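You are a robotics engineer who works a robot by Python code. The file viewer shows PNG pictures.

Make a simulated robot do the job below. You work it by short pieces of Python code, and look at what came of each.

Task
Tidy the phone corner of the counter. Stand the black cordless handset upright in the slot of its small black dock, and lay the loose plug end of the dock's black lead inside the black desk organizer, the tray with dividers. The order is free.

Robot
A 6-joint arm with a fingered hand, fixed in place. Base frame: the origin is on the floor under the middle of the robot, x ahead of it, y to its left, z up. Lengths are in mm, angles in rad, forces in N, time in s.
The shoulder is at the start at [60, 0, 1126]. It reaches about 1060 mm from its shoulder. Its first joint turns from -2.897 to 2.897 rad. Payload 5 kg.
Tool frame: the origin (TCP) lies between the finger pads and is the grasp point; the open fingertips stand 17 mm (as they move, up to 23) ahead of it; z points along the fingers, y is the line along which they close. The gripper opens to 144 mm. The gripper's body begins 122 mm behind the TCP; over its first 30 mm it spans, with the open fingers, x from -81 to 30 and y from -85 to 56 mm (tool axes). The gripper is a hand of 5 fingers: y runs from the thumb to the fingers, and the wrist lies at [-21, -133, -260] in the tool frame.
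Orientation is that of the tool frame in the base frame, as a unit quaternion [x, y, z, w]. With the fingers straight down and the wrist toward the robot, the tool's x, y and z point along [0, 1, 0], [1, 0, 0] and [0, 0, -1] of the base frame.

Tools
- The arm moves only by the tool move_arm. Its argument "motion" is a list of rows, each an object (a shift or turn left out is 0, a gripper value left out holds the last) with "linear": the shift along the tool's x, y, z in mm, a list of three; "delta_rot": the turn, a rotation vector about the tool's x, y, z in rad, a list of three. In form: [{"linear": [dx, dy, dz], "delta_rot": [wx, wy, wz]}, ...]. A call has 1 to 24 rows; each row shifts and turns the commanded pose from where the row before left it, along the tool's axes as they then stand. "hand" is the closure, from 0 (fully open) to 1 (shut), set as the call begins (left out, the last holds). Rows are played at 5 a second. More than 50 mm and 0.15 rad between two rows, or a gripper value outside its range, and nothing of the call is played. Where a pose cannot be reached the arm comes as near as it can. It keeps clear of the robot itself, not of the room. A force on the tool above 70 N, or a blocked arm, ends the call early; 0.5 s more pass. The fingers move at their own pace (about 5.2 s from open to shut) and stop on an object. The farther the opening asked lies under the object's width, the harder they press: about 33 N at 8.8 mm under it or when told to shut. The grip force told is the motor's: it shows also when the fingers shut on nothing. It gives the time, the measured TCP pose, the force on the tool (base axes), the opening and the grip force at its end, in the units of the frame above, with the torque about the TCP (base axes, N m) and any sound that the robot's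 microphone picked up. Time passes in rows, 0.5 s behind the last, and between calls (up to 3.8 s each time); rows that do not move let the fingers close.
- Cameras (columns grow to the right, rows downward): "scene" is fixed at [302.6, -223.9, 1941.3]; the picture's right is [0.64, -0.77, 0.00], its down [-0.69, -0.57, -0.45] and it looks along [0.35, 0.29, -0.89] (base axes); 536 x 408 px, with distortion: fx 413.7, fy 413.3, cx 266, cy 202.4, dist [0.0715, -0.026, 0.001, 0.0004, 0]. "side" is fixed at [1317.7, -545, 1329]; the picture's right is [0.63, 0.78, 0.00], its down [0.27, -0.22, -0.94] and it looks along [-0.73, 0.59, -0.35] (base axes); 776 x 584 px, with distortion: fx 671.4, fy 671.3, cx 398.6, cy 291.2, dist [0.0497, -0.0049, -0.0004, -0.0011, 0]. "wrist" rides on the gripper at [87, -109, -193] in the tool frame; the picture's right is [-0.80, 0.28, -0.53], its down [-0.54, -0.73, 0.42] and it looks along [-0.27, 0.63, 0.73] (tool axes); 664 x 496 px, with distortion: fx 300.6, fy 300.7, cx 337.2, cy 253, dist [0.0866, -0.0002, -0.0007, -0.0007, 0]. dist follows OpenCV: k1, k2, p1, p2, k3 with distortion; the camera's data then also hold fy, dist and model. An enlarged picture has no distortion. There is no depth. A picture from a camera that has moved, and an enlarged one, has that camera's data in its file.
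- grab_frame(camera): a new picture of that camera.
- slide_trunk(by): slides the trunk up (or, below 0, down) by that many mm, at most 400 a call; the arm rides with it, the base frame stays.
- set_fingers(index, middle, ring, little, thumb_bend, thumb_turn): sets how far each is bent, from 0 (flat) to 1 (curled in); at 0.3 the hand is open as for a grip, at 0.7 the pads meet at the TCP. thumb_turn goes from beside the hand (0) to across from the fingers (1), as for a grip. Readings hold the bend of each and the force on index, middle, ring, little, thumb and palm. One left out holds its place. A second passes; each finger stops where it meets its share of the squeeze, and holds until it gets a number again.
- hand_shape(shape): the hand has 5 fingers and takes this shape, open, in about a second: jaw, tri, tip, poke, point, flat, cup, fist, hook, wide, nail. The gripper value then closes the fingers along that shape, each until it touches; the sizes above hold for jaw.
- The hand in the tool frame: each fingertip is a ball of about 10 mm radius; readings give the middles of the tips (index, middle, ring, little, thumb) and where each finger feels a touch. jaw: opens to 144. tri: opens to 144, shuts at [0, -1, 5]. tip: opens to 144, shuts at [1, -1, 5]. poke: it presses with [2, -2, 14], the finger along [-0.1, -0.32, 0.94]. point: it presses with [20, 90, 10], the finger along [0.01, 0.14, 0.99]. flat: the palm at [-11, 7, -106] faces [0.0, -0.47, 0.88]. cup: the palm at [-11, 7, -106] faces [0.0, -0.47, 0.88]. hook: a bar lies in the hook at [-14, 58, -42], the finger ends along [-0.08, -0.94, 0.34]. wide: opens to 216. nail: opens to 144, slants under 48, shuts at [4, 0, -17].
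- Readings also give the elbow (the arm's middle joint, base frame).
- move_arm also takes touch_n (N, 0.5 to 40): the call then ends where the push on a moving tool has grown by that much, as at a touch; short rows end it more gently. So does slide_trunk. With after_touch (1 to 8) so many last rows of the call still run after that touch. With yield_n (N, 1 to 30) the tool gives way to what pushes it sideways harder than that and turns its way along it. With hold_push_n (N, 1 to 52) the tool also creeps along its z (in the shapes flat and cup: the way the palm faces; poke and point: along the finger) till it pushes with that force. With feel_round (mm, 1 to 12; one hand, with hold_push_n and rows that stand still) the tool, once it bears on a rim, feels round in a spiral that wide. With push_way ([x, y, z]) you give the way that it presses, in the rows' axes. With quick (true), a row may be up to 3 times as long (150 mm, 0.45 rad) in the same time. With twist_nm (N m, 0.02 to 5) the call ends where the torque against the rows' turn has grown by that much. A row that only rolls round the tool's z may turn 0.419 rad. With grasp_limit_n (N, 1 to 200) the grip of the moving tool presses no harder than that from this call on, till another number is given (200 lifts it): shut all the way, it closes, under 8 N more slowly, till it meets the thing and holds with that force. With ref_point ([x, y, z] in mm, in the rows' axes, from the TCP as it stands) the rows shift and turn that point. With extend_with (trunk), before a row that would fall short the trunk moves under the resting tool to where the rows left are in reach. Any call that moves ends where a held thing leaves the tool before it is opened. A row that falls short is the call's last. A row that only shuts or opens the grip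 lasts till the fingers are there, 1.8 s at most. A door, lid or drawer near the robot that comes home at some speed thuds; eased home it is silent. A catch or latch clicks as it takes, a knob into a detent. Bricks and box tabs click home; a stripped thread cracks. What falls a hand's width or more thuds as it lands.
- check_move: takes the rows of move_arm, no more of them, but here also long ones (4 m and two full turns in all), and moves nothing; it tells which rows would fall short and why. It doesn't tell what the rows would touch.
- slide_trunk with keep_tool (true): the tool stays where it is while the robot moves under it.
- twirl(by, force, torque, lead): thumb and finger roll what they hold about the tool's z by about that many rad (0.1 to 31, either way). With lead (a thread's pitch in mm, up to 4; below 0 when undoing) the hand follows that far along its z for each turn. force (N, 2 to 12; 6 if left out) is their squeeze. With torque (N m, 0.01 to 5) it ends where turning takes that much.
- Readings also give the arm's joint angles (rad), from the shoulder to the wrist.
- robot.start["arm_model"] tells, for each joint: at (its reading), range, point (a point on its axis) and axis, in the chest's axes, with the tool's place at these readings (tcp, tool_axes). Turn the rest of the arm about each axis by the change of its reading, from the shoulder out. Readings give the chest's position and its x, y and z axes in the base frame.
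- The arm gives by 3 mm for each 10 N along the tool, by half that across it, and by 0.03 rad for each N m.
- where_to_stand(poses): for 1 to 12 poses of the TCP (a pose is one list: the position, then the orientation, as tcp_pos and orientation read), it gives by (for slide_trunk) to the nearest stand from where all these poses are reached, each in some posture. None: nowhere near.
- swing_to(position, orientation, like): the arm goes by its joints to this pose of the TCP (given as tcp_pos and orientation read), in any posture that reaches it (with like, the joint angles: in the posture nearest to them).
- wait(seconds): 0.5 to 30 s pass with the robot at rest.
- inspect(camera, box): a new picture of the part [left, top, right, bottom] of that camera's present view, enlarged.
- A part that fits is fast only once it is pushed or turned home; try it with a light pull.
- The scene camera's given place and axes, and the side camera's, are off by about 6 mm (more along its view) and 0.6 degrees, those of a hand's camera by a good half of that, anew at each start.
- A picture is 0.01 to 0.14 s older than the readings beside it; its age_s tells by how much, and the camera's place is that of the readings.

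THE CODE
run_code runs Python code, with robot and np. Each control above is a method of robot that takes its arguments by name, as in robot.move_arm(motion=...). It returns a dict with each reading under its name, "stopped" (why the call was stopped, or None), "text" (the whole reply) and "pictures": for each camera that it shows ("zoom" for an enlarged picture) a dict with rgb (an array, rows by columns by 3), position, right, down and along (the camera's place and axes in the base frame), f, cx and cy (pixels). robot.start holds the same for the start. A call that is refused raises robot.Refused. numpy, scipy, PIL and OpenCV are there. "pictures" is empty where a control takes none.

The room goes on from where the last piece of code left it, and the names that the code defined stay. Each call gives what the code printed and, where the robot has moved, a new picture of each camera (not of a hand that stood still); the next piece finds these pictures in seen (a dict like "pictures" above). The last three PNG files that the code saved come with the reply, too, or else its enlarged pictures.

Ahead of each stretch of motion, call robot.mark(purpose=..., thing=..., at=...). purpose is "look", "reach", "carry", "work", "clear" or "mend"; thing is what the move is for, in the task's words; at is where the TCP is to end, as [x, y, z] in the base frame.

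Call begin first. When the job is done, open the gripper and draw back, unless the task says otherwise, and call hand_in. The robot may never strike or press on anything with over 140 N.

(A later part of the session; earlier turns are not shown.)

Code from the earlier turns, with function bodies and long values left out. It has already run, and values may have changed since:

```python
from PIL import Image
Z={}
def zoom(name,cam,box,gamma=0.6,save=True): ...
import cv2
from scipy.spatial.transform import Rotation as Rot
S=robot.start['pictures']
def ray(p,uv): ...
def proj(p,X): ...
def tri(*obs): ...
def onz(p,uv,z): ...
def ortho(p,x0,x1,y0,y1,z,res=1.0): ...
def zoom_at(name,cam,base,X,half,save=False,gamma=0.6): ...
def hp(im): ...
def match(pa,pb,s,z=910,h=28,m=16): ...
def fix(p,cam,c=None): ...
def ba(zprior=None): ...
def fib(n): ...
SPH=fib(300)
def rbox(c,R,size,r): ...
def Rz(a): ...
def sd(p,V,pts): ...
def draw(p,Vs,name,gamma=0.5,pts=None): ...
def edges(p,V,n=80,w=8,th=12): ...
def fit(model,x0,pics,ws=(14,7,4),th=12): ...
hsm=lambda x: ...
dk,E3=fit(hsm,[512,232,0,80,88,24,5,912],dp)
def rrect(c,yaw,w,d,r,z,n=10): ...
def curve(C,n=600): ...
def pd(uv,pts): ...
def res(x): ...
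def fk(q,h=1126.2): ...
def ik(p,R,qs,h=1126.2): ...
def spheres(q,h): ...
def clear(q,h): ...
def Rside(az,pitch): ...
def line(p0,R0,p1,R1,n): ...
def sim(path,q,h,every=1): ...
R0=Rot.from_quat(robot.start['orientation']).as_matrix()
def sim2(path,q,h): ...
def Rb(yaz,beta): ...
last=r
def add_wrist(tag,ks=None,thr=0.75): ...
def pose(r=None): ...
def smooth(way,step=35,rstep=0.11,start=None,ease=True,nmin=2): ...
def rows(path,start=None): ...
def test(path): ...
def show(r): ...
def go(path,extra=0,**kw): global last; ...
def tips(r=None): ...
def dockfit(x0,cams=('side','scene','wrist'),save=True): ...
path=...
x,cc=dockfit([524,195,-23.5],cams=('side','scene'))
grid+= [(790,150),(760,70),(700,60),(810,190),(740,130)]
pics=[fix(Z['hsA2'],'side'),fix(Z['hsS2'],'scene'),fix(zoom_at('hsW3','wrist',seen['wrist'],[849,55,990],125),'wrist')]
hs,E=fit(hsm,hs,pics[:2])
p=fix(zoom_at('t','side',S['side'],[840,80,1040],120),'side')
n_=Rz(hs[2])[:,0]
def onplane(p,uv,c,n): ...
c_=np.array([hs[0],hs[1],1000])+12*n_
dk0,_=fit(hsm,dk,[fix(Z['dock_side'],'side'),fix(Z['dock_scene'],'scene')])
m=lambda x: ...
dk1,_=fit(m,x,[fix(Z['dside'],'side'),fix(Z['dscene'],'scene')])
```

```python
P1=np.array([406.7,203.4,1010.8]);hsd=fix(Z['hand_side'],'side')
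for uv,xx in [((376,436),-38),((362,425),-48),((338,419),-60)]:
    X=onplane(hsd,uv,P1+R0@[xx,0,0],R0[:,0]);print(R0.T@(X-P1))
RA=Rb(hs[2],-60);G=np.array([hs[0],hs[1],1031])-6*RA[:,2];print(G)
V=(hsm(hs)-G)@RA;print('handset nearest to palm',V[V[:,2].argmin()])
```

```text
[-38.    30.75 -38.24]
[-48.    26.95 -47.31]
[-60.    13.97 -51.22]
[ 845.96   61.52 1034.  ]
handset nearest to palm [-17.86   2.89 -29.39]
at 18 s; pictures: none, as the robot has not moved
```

```python
robot.mark(purpose='reach',thing='handset',at=[float(v) for v in G])
go(smooth([(G,RA)],step=16),hand=0.71)
print(pose()[1].T@(pose()[0]-G))
p=fix(zoom_at('t','side',S['side'],[848,57,1030],70),'side');draw(p,[hsm(hs)]+[t+10*SPH for t in tips()[[0,1,4]]],'b');
```

```text
stopped None
time_s 20.1
tcp_pos [844.7, 61.4, 1032.3]
orientation [0.468, 0.73, -0.269, 0.42]
force [0.0, -0.5, 0.0]
torque [0.03, -0.05, 0.03]
gripper_width 41.1
grip_force 0.1
finger forces [0.0, 0.1, 0.1, 0.0, 0.0, 0.0]
fingertips [[12.8, 30.9, 5.6], [-12.0, 30.6, 6.5], [-34.8, -9.8, -77.7], [-52.3, -10.6, -88.2], [-0.2, -32.4, 3.8]]
joint angles [-0.337, 0.468, 0.0, 1.227, -1.349, 0.913, -0.15]
chest position [1.9, 1.0, 897.2]
  + joints allow a turn about the tool's z of [1.745, -0.698]
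[ 1.68 -1.19  0.5 ]
at 20 s; pictures: scene, wrist, side, b.png
```

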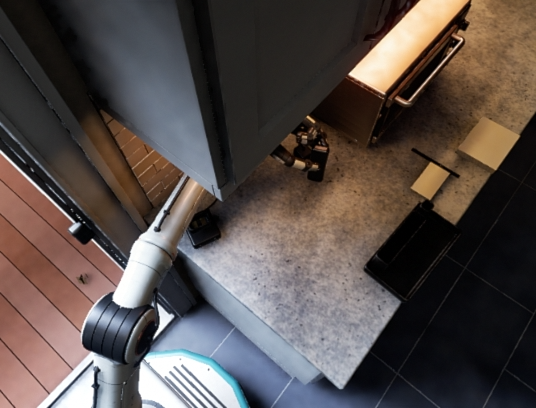

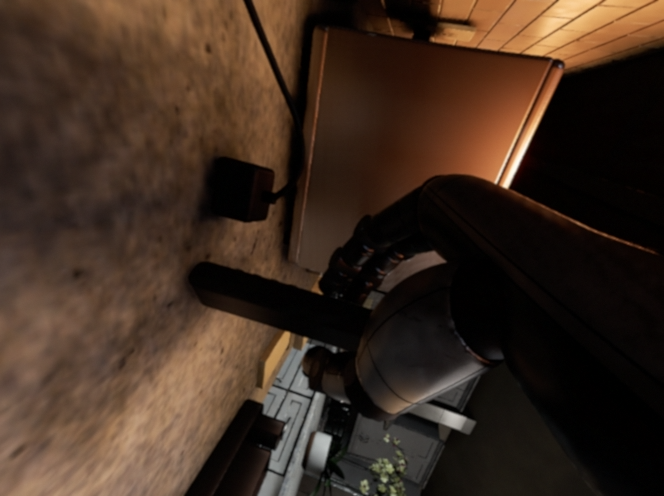

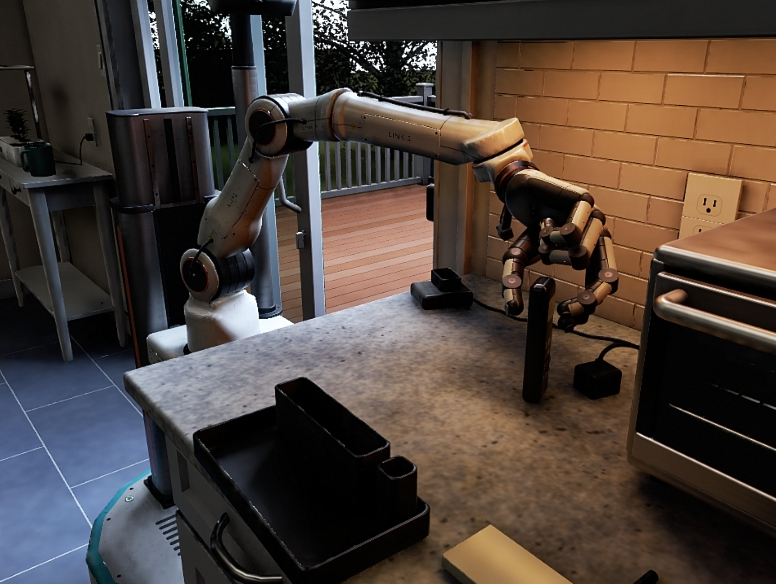

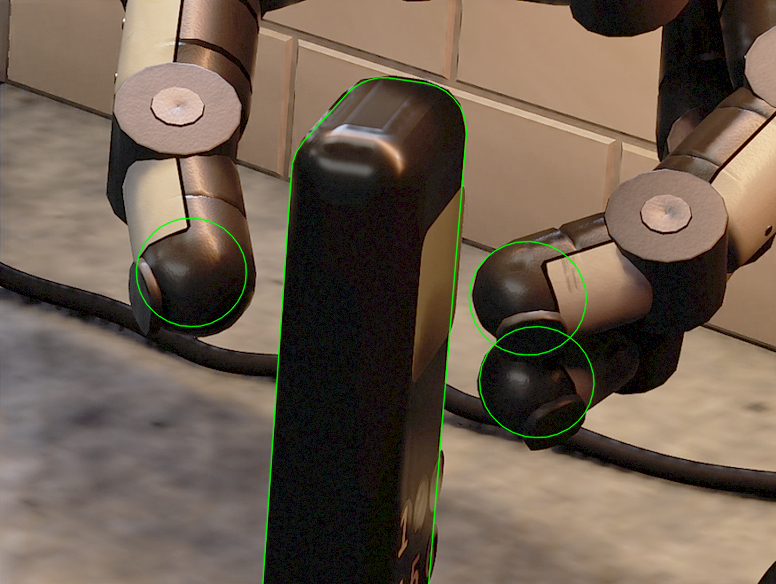

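```python
last=robot.move_arm(motion=[{'linear':[0,1.3,0]}]+[{}]*5,hand=0.95,grasp_limit_n=18);show(last)
def hsfit(c0,R0_,cams=('side','scene','wrist'),ws=(16,8,4),th=10):
    pics=[fix(zoom_at('h'+c,c,seen[c] if c!='wrist' else robot.grab_frame(camera='wrist')['pictures']['wrist'],c0,125),c) for c in cams]
    m=lambda x:rbox(x[:3],Rot.from_rotvec(np.radians(x[3:])).as_matrix()@R0_,hs[3:6],hs[6])
    x,E=fit(m,[*c0,0,0,0],pics,ws=ws,th=th)
    for p,e,n in zip(pics,E,'abc'): draw(p,[m(x)],n,pts=e)
    R=Rot.from_rotvec(np.radians(x[3:])).as_matrix()@R0_
    print('centre',x[:3],'up',np.round(R[:,2],3).tolist(),'tilt',np.degrees(np.arccos(R[2,2])),'yaw',np.degrees(np.arctan2(R[1,0],R[0,0])))
    return x[:3],R
hc,hR=hsfit(np.array([hs[0],hs[1],hs[7]+hs[5]/2]),Rz(hs[2]))
```

```text
stopped None
time_s 21.7
tcp_pos [846.9, 62.8, 1031.5]
orientation [0.469, 0.729, -0.268, 0.42]
force [0.0, 0.4, -0.5]
torque [0.01, 0.02, -0.03]
gripper_width 17.2
grip_force 17.7
finger forces [9.6, 7.4, 0.0, 0.0, 16.8, 0.0]
fingertips [[12.7, 17.2, 6.2], [-11.8, 18.2, 5.4], [-35.1, -9.1, -89.0], [-52.2, -8.7, -96.3], [0.1, -22.9, 4.3]]
joint angles [-0.335, 0.473, 0.0, 1.22, -1.347, 0.913, -0.152]
chest position [2.0, 1.0, 897.2]
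  + mean force [0.0, 0.3, 0.24]
  + touch [[13.4, 10.2, 5.9], [-11.9, 9.5, 5.2], None, None, [-0.4, -14.3, 4.5]]
  + joints allow a turn about the tool's z of [1.745, -0.698]
[846.12  56.18 992.64  -0.24   0.15   1.23] med 0.2256037844953395 156
centre [846.12  56.18 992.64] up [0.003, 0.004, 1.0] tilt 0.2842785825317921 yaw 25.705968863255094
at 22 s; pictures: scene, wrist, side, a.png, b.png, c.png
```

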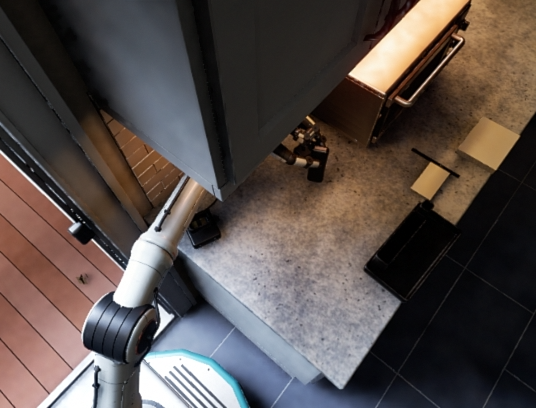

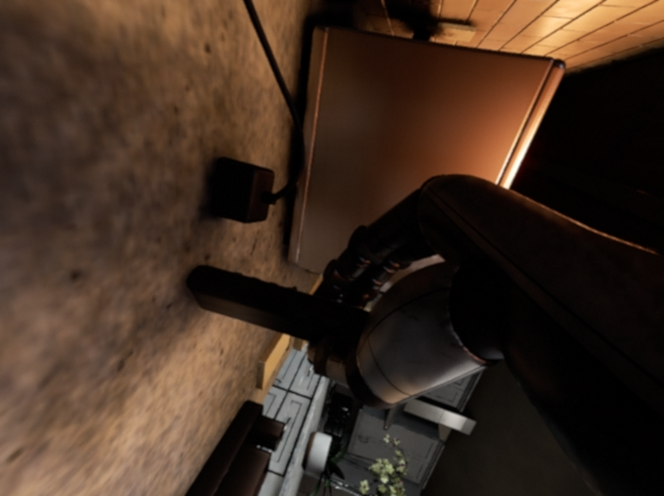

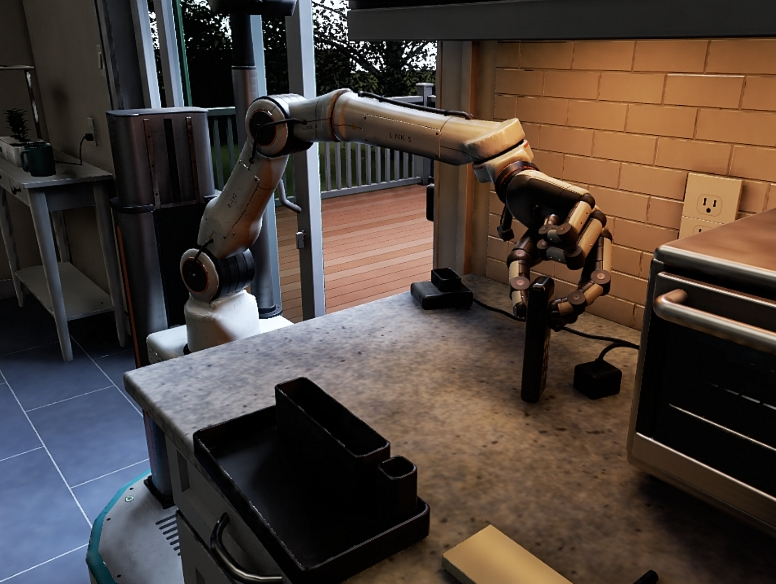

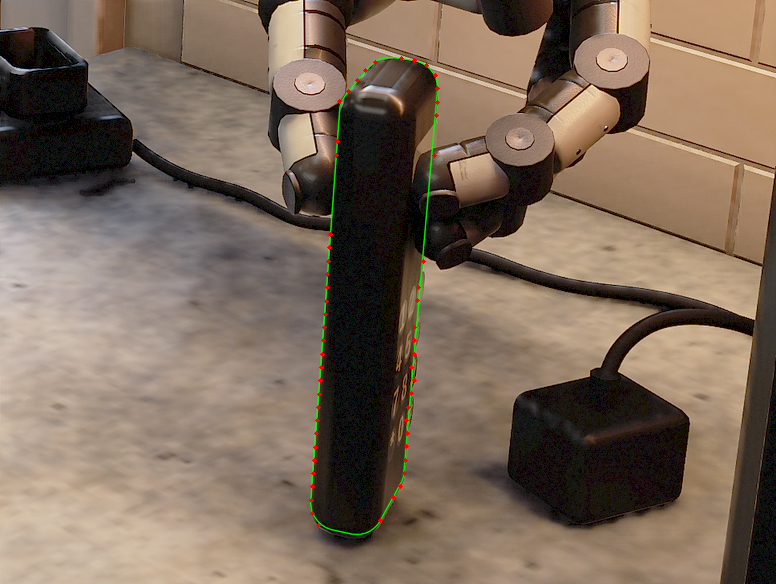

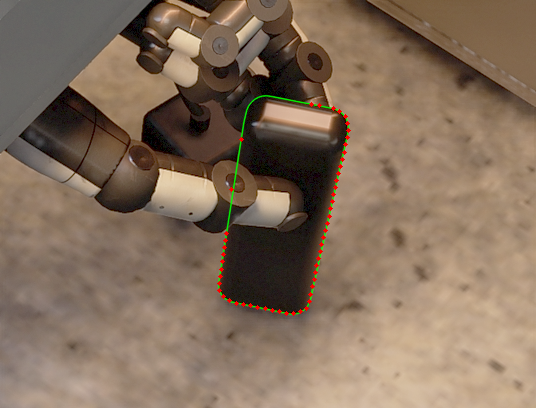

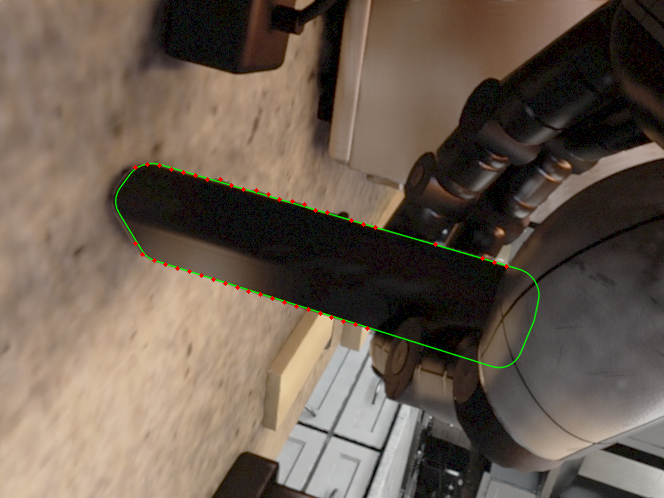

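```python
def tool_for(c,R,hc,hR):
    p,Rt=pose();D=R@hR.T;return np.array(c)+D@(p-hc),D@Rt
slot=dk1[:2]+(Rz(dk1[2])@[0,8.2,0])[:2];Rs=Rz(dk1[2]+90)
way=[tool_for(hc+[-2,0,22],hR,hc,hR),tool_for([780,65,1038],Rz(32),hc,hR),tool_for([640,130,1056],Rz(52),hc,hR),tool_for([*slot,1055],Rs,hc,hR)]
path=smooth(way,step=28,rstep=0.08);test(path)
robot.mark(purpose='carry',thing='handset',at=[float(v) for v in way[-1][0]-[0,0,38]])
go(path)
hc,hR=hsfit(np.array([*slot,1055]),Rs)
```

```text
start [-0.34  0.48  1.19 -1.33  0.93 -0.19] end [-0.68 -0.5   2.12 -0.92  0.59 -0.52] min|q6| 0.58 maxq7 0.52 maxq4 2.12 minq4 1.19 dq 0.13 err 0.0 {'cab': (32, 'wrist'), 'wall': (6, 'kn'), 'counter': (119, 'cam'), 'oven': (114, 'kn'), 'tiles': (18, 'kn')}
16 rows, max 32.31648405320575 0.06022841096889518
every row is in reach
fingertips at the last pose, as now bent (base frame): [[532.0, 224.0, 1080.0], [543.0, 220.0, 1102.0], [469.0, 224.0, 1170.0], [471.0, 223.0, 1189.0], [521.0, 186.0, 1092.0]]
stopped None
time_s 25.9
tcp_pos [527.1, 208.2, 1094.3]
orientation [0.185, 0.847, -0.103, 0.487]
force [-0.7, -0.5, -1.0]
torque [0.02, 0.02, 0.0]
gripper_width 17.1
grip_force 18.0
finger forces [9.9, 7.1, 0.0, 0.0, 17.0, 0.0]
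fingertips [[12.7, 17.2, 6.2], [-11.8, 18.2, 5.4], [-35.3, -6.0, -93.2], [-51.7, -8.5, -99.8], [1.5, -22.1, 4.1]]
joint angles [-0.675, -0.497, 0.0, 2.119, -0.915, 0.599, -0.529]
chest position [0.3, 1.0, 895.5]
  + touch [[12.5, 9.8, 6.0], [-11.7, 9.7, 5.1], None, None, [1.6, -13.6, 3.9]]
  + joints allow a turn about the tool's z of [0.0, -1.92]
[ 528.54  204.36 1054.04    0.37   -0.13    1.28] med 0.18844440796030004 146
centre [ 528.54  204.36 1054.04] up [-0.002, -0.006, 1.0] tilt 0.3875530746020662 yaw 67.98608472817865
at 26 s; pictures: scene, wrist, side, a.png, b.png, c.png
```

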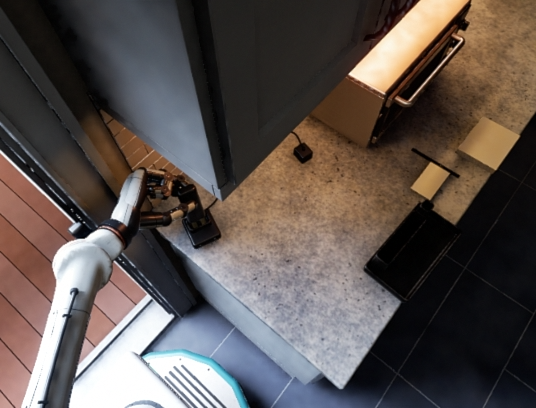

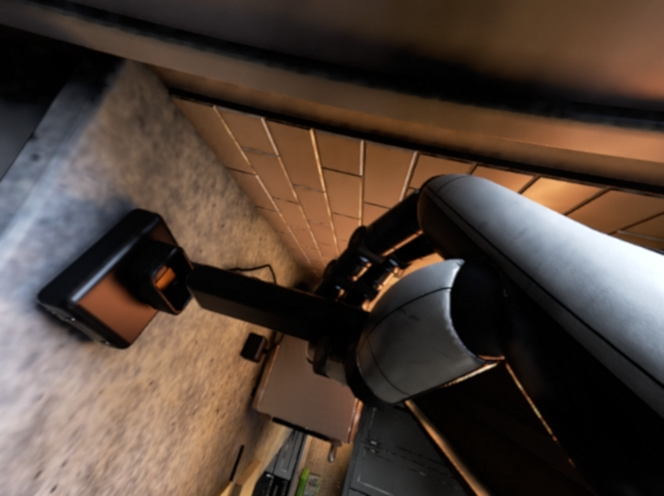

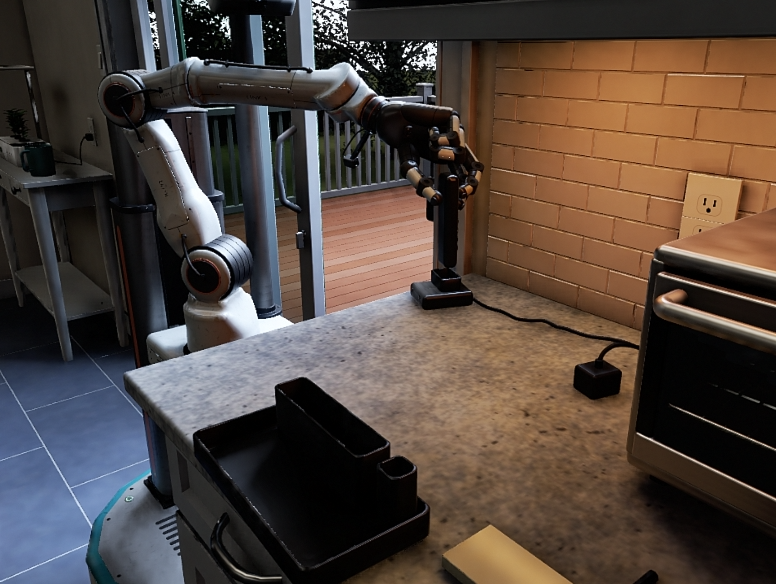

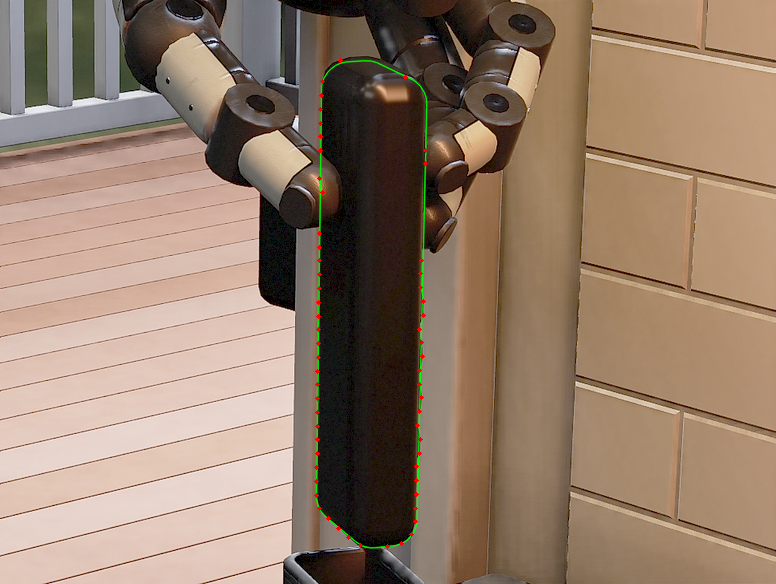

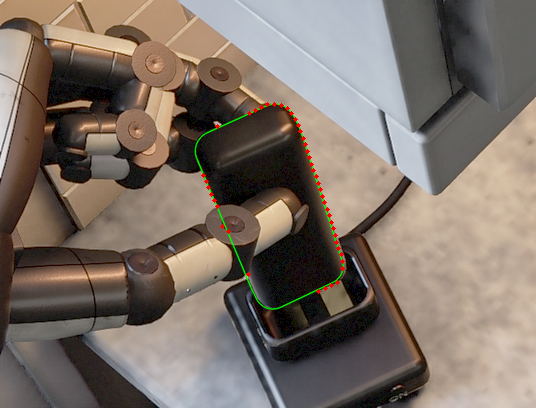

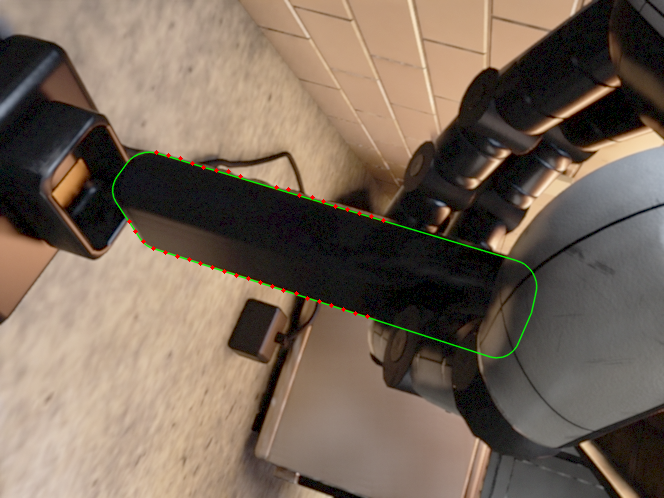

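```python
foot=hc-hR[:,2]*hs[5]/2;print(foot,slot)
for c,n in zip(['side','scene','wrist'],'abc'):
    p=fix(zoom_at('t'+c,c,seen[c],[*slot,965],55),c)
    im=draw(p,[rrect(slot,dk1[2],59,37,9,962.5),rbox(hc,hR,hs[3:6],hs[6])],None,0.45)
    cv2.polylines(im,[np.round(proj(p,rrect(foot,-22.5,46,24,9,962.5))).astype(np.int32)],True,(255,0,0),1)
    Image.fromarray(im).save(n+'.png')
```

```text
[528.7  204.85 977.17] [530.48 202.74]
at 26 s; pictures: a.png, b.png, c.png
```

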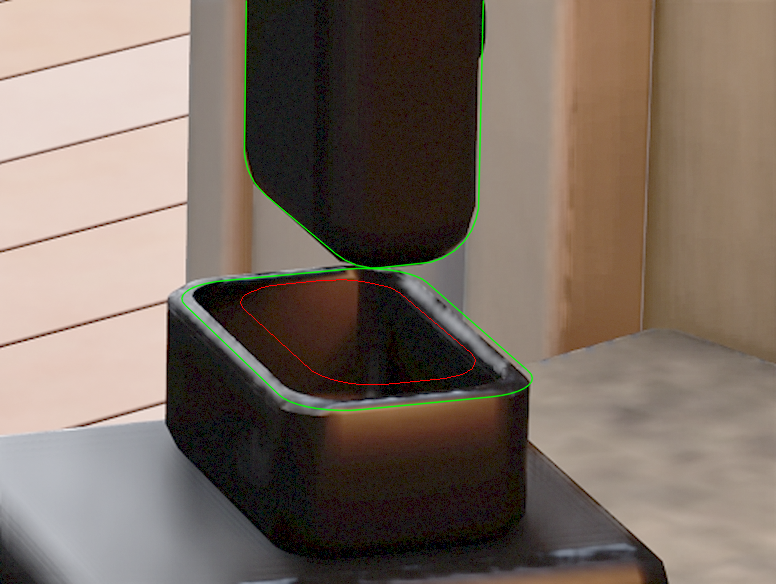

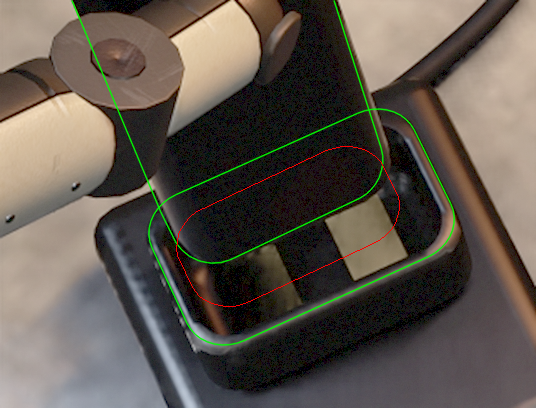

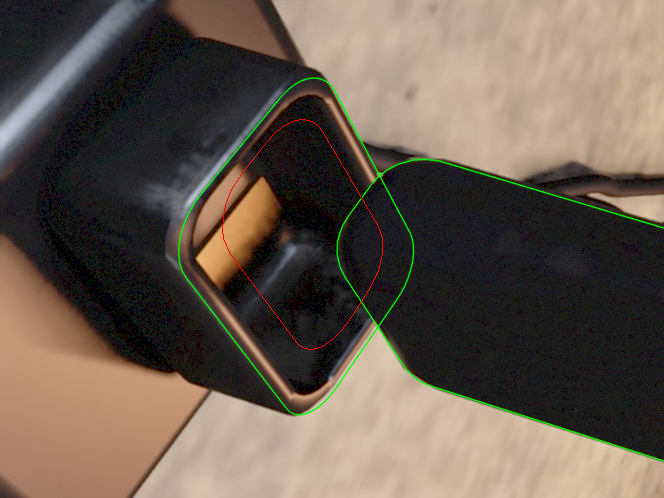

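```python
slot=np.array([529.5,202.3]);Rs=Rz(67.0)
path=[tool_for([*slot,z],Rs,hc,hR) for z in [1049,1044,1039,1034,1029,1025,1022,1020,1018.5,1017,1015.5,1014,1012.5]]
go(path,touch_n=3)
hc2,hR2=hsfit(np.array([*slot,hc[2]+last['tcp_pos'][2]-1094.3]),Rs,ws=(8,5,3));print(hc2-hR2[:,2]*hs[5]/2)
```

```text
stopped stopped in row 11: the force on the tool changed by as much as was asked; the commanded pose now lies on the row's line, as far along as the tool got
time_s 28.6
tcp_pos [528.4, 206.8, 1060.2]
orientation [0.191, 0.848, -0.11, 0.483]
force [1.0, 0.9, 0.2]
torque [0.02, 0.05, -0.01]
gripper_width 17.1
grip_force 17.4
finger forces [9.7, 7.6, 0.0, 0.1, 17.2, 0.0]
fingertips [[12.7, 17.2, 6.2], [-11.8, 18.2, 5.4], [-35.3, -6.0, -93.2], [-51.7, -8.5, -99.8], [0.5, -22.0, 3.9]]
joint angles [-0.684, -0.485, 0.0, 2.189, -1.035, 0.564, -0.37]
chest position [0.3, 0.9, 895.4]
  + touch [[13.3, 10.0, 5.6], [-12.2, 10.1, 5.5], None, None, [0.2, -13.8, 4.3]]
  + joints allow a turn about the tool's z of [0.0, 0.0]
  + stopped in row 11 the force on the tool changed by as much as was asked; the commanded pose now lies on the row's line, as far along as the tool got
[ 529.37  202.61 1021.67   -0.24    0.46   -1.13] med 0.12604934857410166 116
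centre [ 529.37  202.61 1021.67] up [0.008, 0.004, 1.0] tilt 0.5222341980653032 yaw 65.87459611648012
[528.75 202.3  944.8 ]
at 29 s; pictures: scene, wrist, side, a.png, b.png, c.png
```

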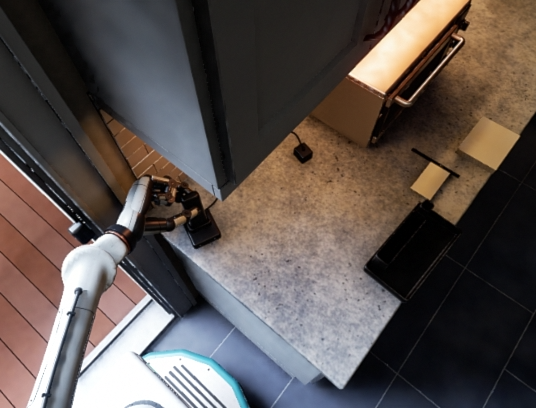

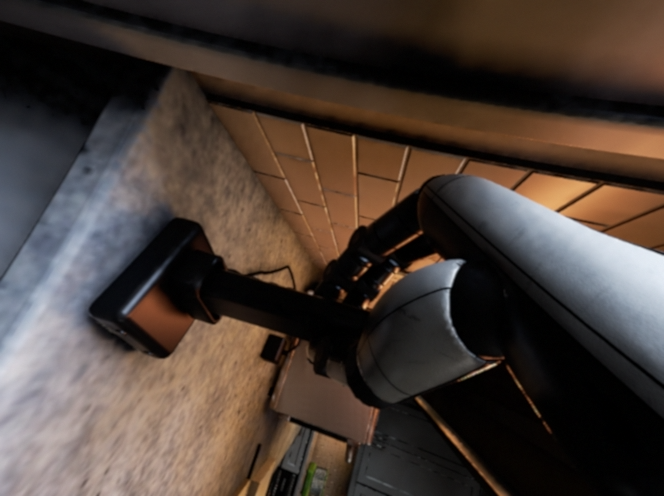

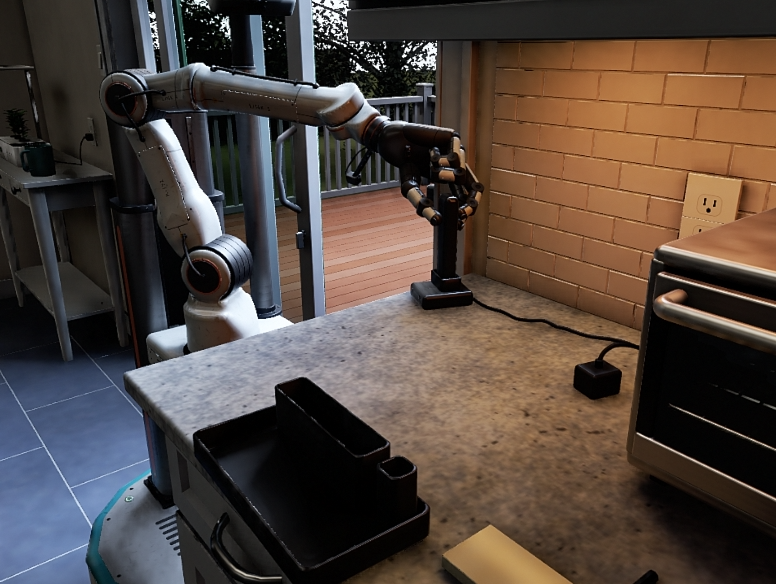

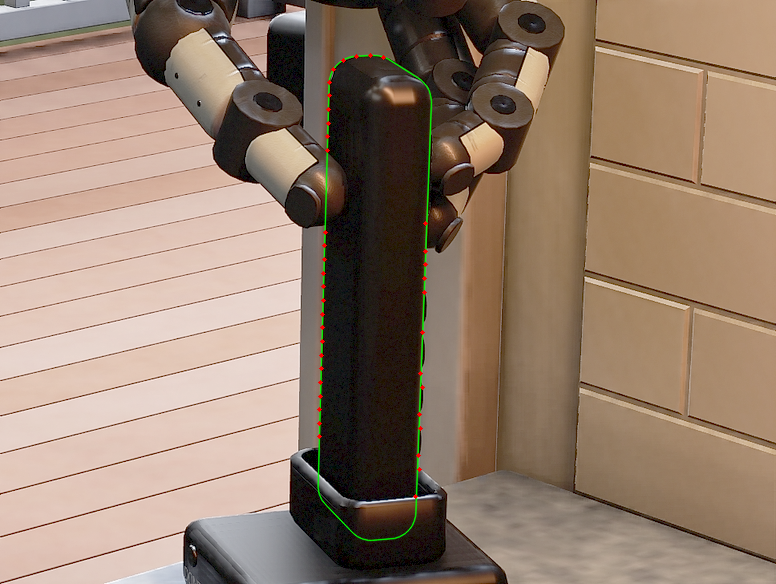

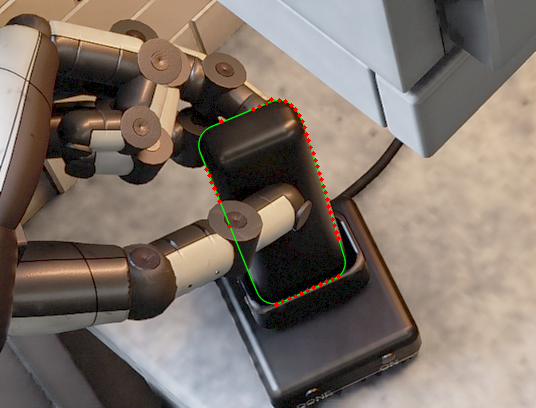

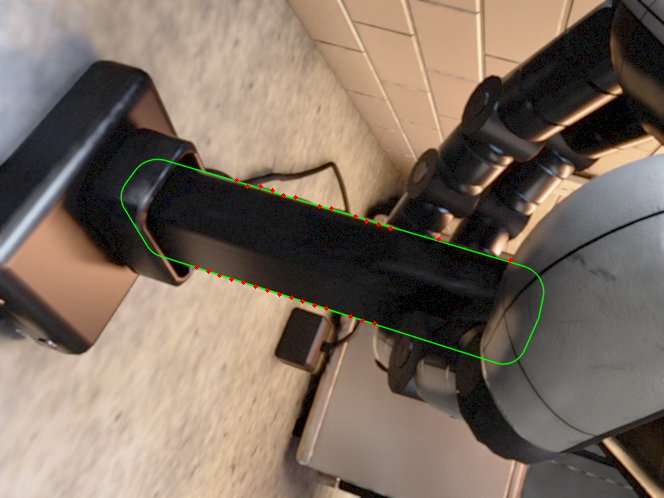

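```python
a,b=fix(Z['dock_scene'],'scene'),fix(Z['dock_wrist'],'wrist')
print(tri((a,(270,127)),(b,(302,139))),tri((a,(244,151)),(b,(279,176))),tri((a,(220,175)),(b,(257,212))))
print(tri((fix(Z['root2'],'wrist'),(341,201)),(b,(302,139))))
print(robot.inspect(camera='side',box=[400,230,490,315])['text'])
```

```text
(array([530.84, 254.84, 940.9 ]), array([0.16, 0.16])) (array([517.91, 254.93, 941.76]), array([0.12, 0.12])) (array([505.85, 254.84, 942.03]), array([0.1, 0.1]))
(array([532.67, 253.57, 936.29]), array([0.89, 0.89]))
6.87 times; it has an f, cx and cy of its own
at 29 s; pictures: 286_zoom.png
```

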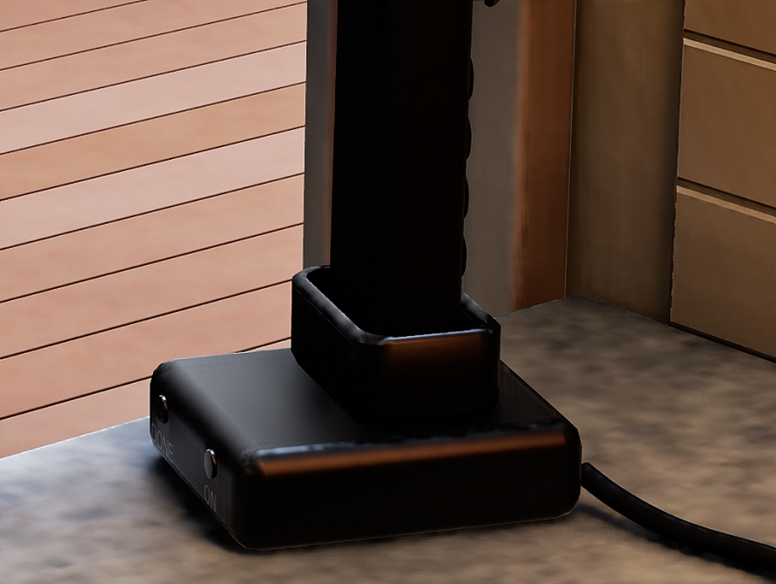

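```python
robot.mark(purpose='work',thing='handset',at=[528.4,206.8,1058])
p,R=pose()
go([(p+[0,0,-d],R) for d in [0.8,1.6,2.4]],extra=3,touch_n=6);
```

```text
stopped None
time_s 29.9
tcp_pos [527.9, 205.5, 1059.7]
orientation [0.19, 0.847, -0.11, 0.485]
force [0.3, -0.1, 2.5]
torque [0.05, -0.01, 0.03]
gripper_width 17.1
grip_force 17.9
finger forces [10.2, 7.6, 0.0, 0.0, 17.3, 0.1]
fingertips [[12.7, 17.2, 6.2], [-11.8, 18.2, 5.4], [-35.3, -6.0, -93.2], [-51.7, -8.5, -99.8], [0.5, -22.0, 3.9]]
joint angles [-0.682, -0.49, 0.0, 2.194, -1.038, 0.559, -0.365]
chest position [0.2, 0.9, 895.5]
  + mean force [0.56, -0.07, 2.91]
  + touch [[12.3, 9.3, 6.0], [-12.5, 10.2, 7.0], None, None, [-0.3, -13.8, 4.0]]
  + joints allow a turn about the tool's z of [0.0, 0.0]
at 30 s; pictures: scene, wrist, side
```

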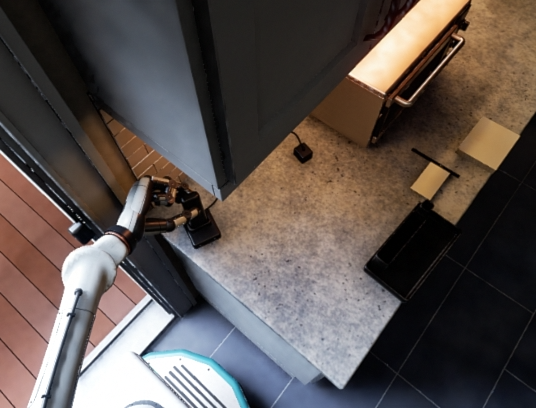

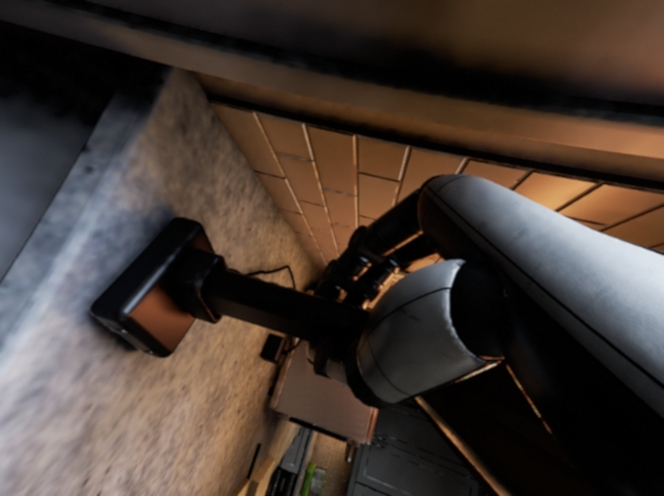

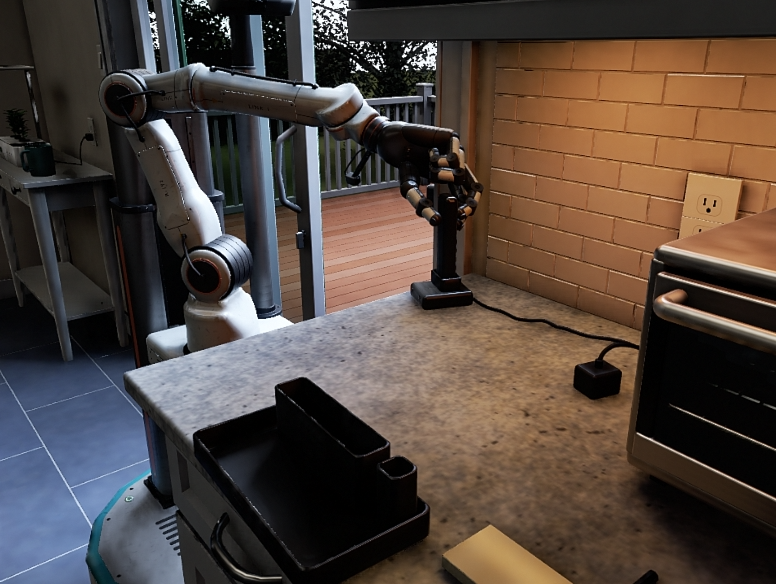

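```python
def orgmodel(x,sz=None):
    return np.vstack([rrect(x[:2],x[2],OS[0],OS[1],OS[2],z) for z in (915.5,OS[3])])
op=[fix(zoom_at('o1','scene',S['scene'],[827,-268,945],200),'scene'),fix(Z['org_side'],'side')]
mm=lambda x:np.vstack([rrect(x[:2],x[2],x[3],x[4],x[5],z) for z in (915.5,x[6])])
o,E=fit(mm,[829,-268,-3.2,250,129,10,945],op,ws=(10,5,3),th=6);OS=o[3:];org0=o[:3].copy()
def towers(x):
    R=Rz(x[2]);c=np.r_[x[:2],0]
    return [rrect(c+R@[-14,39,0],x[2],168,39,7,984.5),rrect(c+R@[102,39,0],x[2],30,30,7,984.5),rrect(x[:2],x[2],OS[0],OS[1],OS[2],OS[3])]
for p,e,n in zip(op,E,'ab'): draw(p,[mm(o)]+towers(o),n,0.45,pts=e)
```

```text
[ 826.76 -264.62   -3.24  246.41  126.39    6.88  944.75] med 0.03274521731303601 97
at 30 s; pictures: a.png, b.png
```

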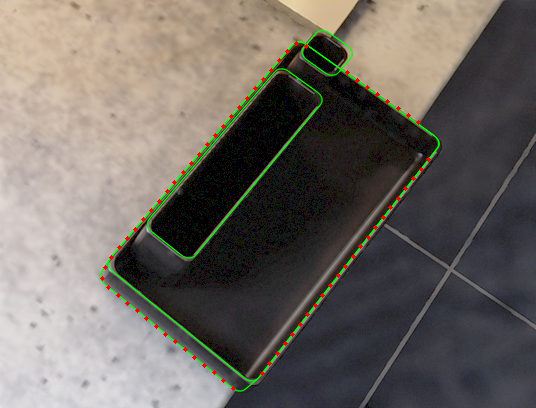

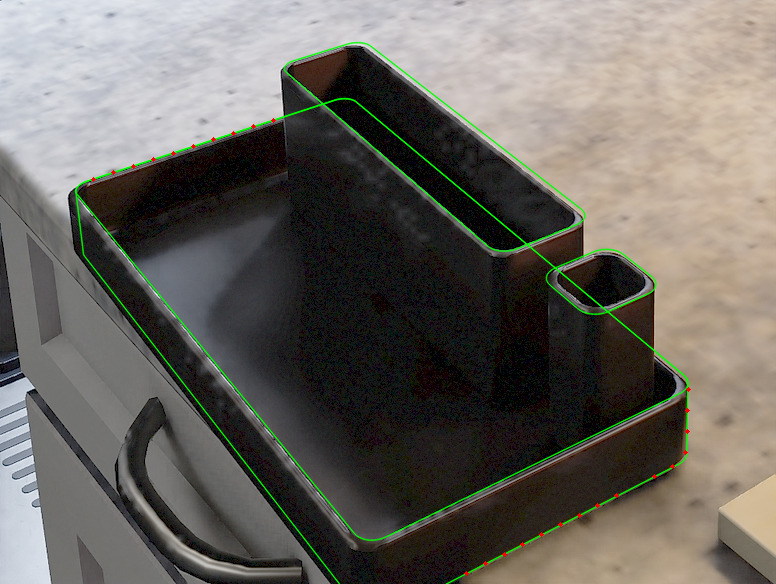

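```python
org0=np.array([827.3,-265.7,-3.24]);OS=np.array([248,129,8,944.5])
def towers(x):
    R=Rz(x[2]);c=np.r_[x[:2],0]
    return [rrect(c+R@[-14.3,39.3,0],x[2],168,38,7,984),rrect(c+R@[102,39.3,0],x[2],29,29,7,984),rrect(x[:2],x[2],OS[0],OS[1],OS[2],OS[3])]
def orggrip(x,dz=0):
    R=Rb(x[2]+90,-38);c=np.r_[x[:2],968+dz]+Rz(x[2])@[-44,39.3,0];return c-R@[0,-2,5.5],R
p,R=pose()
clearpath=[(p,R)]*4+smooth([(p+[-8,2,35],R),(p+[-22,2,72],R)],step=18,ease=False)
test(clearpath)
reach=smooth([([515,150,1142],Rb(68,-59)),([600,-20,1110],Rb(76,-52)),([745,-195,1050],Rb(85,-40)),orggrip(org0,48)],step=40,start=clearpath[-1])
q=sim2(clearpath[-1:]+reach,np.array(last['joint angles']),895.5);print(len(reach))
org1=np.array([org0[0]-17.5,org0[1]+40,org0[2]-24.5])
sim2([orggrip(org0+(org1-org0)*t) for t in np.linspace(0,1,5)],q,895.5)
HSV=rbox([529,202,1019.5],Rz(66.5),hs[3:6],hs[6])
from scipy.spatial import cKDTree
T=cKDTree(np.vstack([rbox([529,202,1019.5-d/2],Rz(66.5),[24,46,155-d],9) for d in range(0,100,4)]))
for pp,RR in clearpath[4:]+reach[:6]: print(np.round(pp),np.round(T.query(np.array([[12,43,8],[-12,43,8],[0,-44,6],[12,65,-15],[0,-58,-25]])@RR.T+pp)[0]-12))
```

```text
start [-0.68 -0.49  2.19 -1.04  0.56 -0.37] end [-0.74 -0.52  2.04 -0.94  0.76 -0.6 ] min|q6| 0.56 maxq7 0.60 maxq4 2.19 minq4 2.04 dq 0.06 err 0.0 {'cab': (73, 'kn'), 'wall': (2, 'kn'), 'counter': (159, 'thumbb'), 'oven': (486, 'kn'), 'tiles': (17, 'kn')}
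9 rows, max 15.193029379556 1.30489776048449e-16
every row is in reach
fingertips at the last pose, as now bent (base frame): [[511.0, 224.0, 1116.0], [523.0, 220.0, 1138.0], [447.0, 229.0, 1208.0], [448.0, 227.0, 1226.0], [499.0, 187.0, 1128.0]]
   start [-0.74 -0.52  2.04 -0.94  0.76 -0.6 ] end [ 0.55  0.77  0.62  0.27  1.87 -2.81] min|q6| 0.65 maxq7 2.82 maxq4 2.06 minq4 0.62 dq 0.43 err 0.0 {'cab': (56, 'hand'), 'wall': (2, 'kn'), 'counter': (143, 'thumbb'), 'oven': (240, 'kn'), 'tiles': (18, 'kn')}
16
   start [ 0.55  0.71  0.83  0.35  1.73 -2.87] end [ 0.39  0.39  1.32  0.51  1.04 -2.32] min|q6| 1.04 maxq7 2.87 maxq4 1.32 minq4 0.83 dq 0.20 err 0.0 {'cab': (164, 'fore'), 'wall': (337, 'upper'), 'counter': (95, 'thumbb'), 'oven': (195, 'kn'), 'tiles': (398, 'elbow')}
[ 525.  207. 1075.] [23. 22. 19. 45. 33.]
[ 521.  207. 1089.] [22. 22. 19. 45. 36.]
[ 517.  208. 1104.] [19. 26. 22. 45. 44.]
[ 512.  208. 1118.] [20. 32. 30. 49. 54.]
[ 506.  208. 1132.] [26. 40. 40. 55. 67.]
[ 508.  192. 1136.] [19. 38. 53. 45. 76.]
[ 512.  162. 1141.] [20. 39. 77. 33. 98.]
[ 522.  126. 1141.] [ 27.  47. 104.  32. 124.]
[ 536.   91. 1137.] [ 51.  68. 133.  37. 148.]
[ 553.   56. 1130.] [ 82.  96. 164.  61. 175.]
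[ 573.   23. 1121.] [117. 129. 197.  92. 205.]
at 30 s; pictures: scene, wrist, side
```

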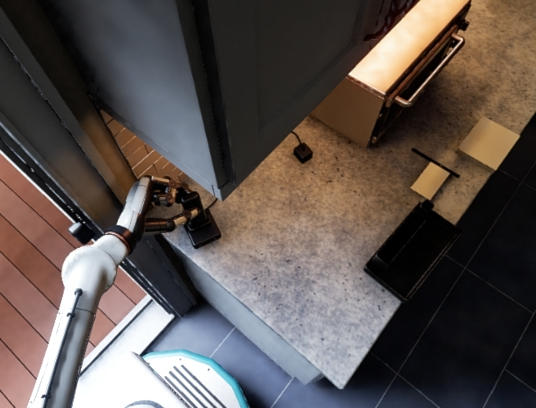

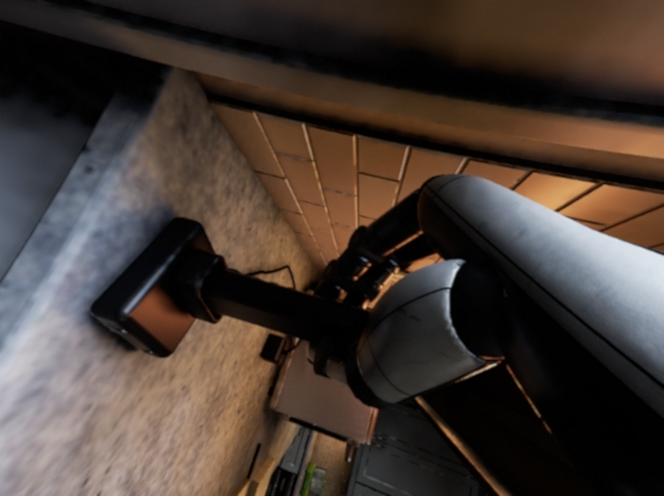

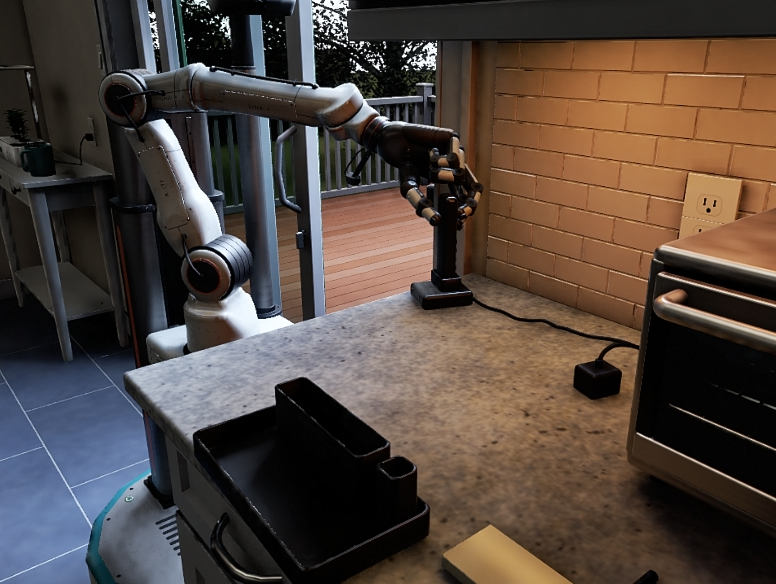

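```python
robot.mark(purpose='clear',thing='handset',at=[float(v) for v in clearpath[-1][0]])
go([pose()]+clearpath,hand=0.55)
hc2,hR2=hsfit(np.array([*slot,1020]),Rs,cams=('side','scene'),ws=(12,6,3));print(hc2-hR2[:,2]*hs[5]/2)
```

```text
stopped None
time_s 34.0
tcp_pos [505.4, 207.4, 1131.3]
orientation [0.19, 0.848, -0.109, 0.483]
force [-0.3, -0.7, -1.3]
torque [0.03, 0.02, -0.01]
gripper_width 64.4
grip_force 0.0
finger forces [0.0, 0.1, 0.0, 0.0, 0.0, 0.0]
fingertips [[11.8, 43.0, 6.0], [-12.1, 42.9, 5.7], [-34.6, -9.3, -79.4], [-52.0, -11.2, -87.8], [-0.1, -44.1, 4.9]]
joint angles [-0.74, -0.524, 0.0, 2.044, -0.935, 0.759, -0.6]
chest position [0.1, 0.9, 895.5]
  + joints allow a turn about the tool's z of [4.189, -1.745]
[ 529.11  201.99 1021.64    0.44    0.25    0.79] med 0.1326162770492631 115
centre [ 529.11  201.99 1021.64] up [0.004, -0.008, 1.0] tilt 0.501319259993104 yaw 67.78910035711918
[528.78 202.57 944.77]
at 34 s; pictures: scene, wrist, side, a.png, b.png
```

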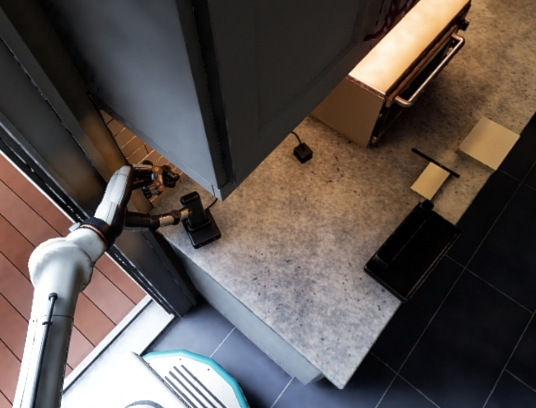

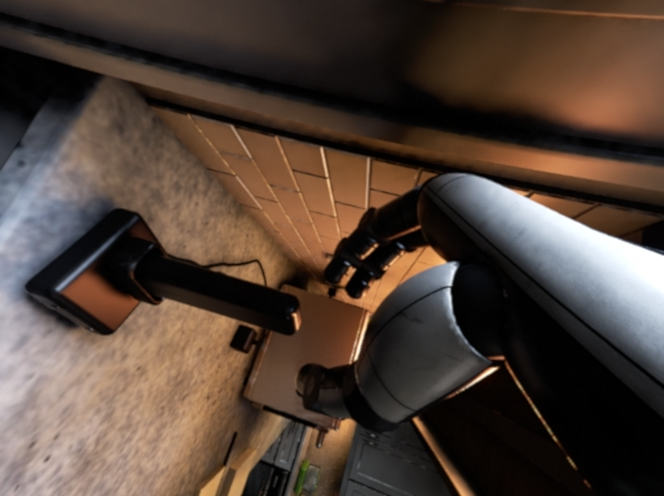

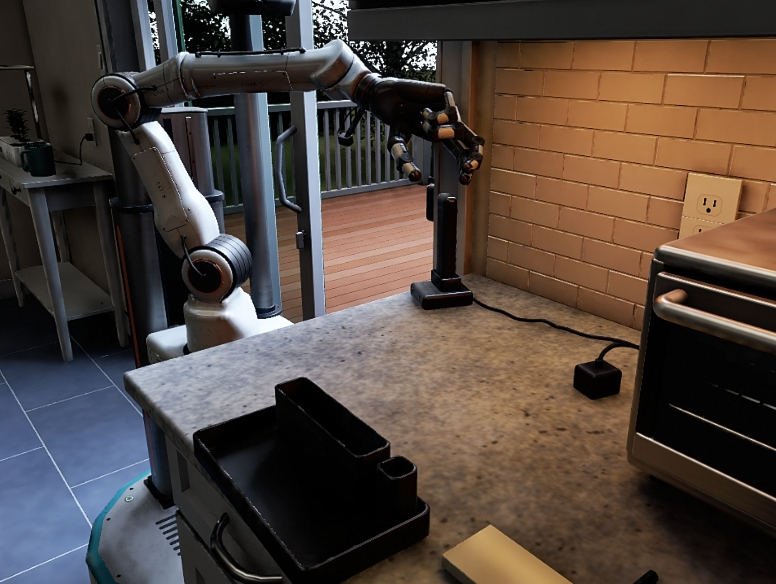

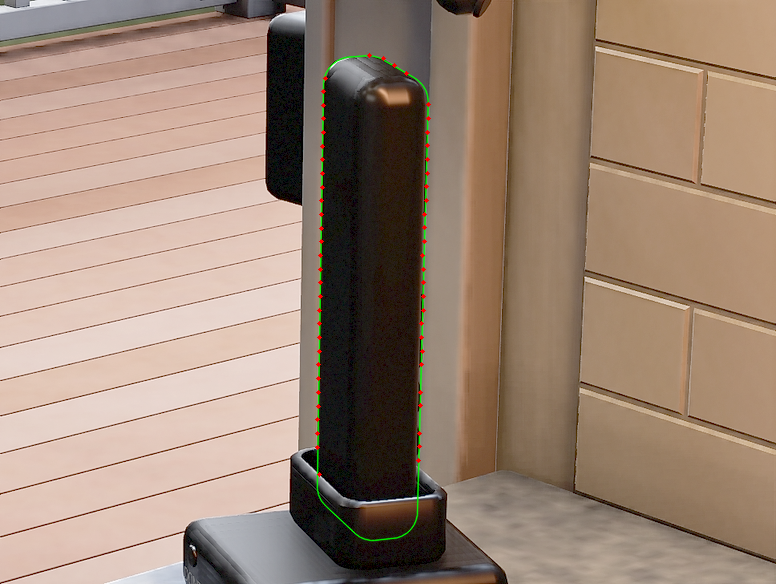

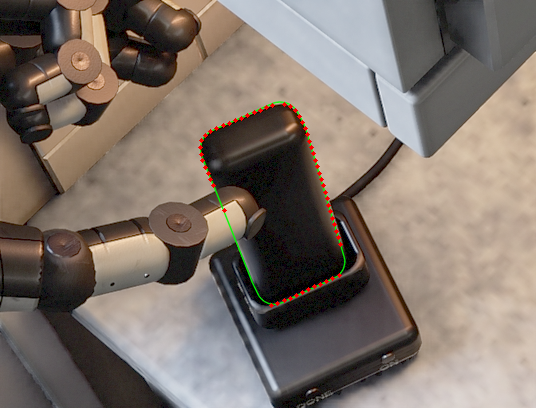

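```python
def orggrip(x,dz=0):
    R=Rb(x[2]+90,-38);c=np.r_[x[:2],968+dz]+Rz(x[2])@[-48,39.3,0];return c-R@[0,-2,5.5],R
g,Rg=orggrip(org0)
reach=smooth([([510,150,1144],Rb(68,-59)),([590,-20,1112],Rb(76,-52)),([715,-185,1045],Rb(85,-41)),(g+[-20,1,42],Rg)],step=34)
test(reach+[(g,Rg)])
txt=robot.check_move(motion=rows(reach+[(g,Rg)]))['text']
if txt.startswith('every row'):
    robot.mark(purpose='reach',thing='desk organizer',at=[float(v) for v in g])
    go(reach,hand=0.55)
    for c,n in zip(['side','scene','wrist'],'abc'):
        p=fix(zoom_at('t'+c,c,seen[c],g,130),c);draw(p,towers(org0)+[t+10*SPH for t in tips()[[0,1,4]]],n,0.45)
```

```text
start [-0.69 -0.55  2.05 -0.83  0.73 -0.7 ] end [ 0.55  0.69  0.86  0.35  1.72 -2.87] min|q6| 0.66 maxq7 2.87 maxq4 2.07 minq4 0.84 dq 0.37 err 0.0 {'cab': (56, 'hand'), 'wall': (16, 'kn'), 'counter': (95, 'thumbb'), 'oven': (244, 'kn'), 'tiles': (32, 'kn')}
19 rows, max 46.529560496527424 0.03769786758710537
r posture of the arm reaches the last pose; with extend_with the robot looks for a place from which the rows are in reach)
fingertips at the last pose, as now bent (base frame): [[775.0, -179.0, 961.0], [794.0, -180.0, 975.0], [757.0, -230.0, 1057.0], [764.0, -232.0, 1074.0], [779.0, -266.0, 969.0]]
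at 34 s; pictures: scene, wrist, side
```

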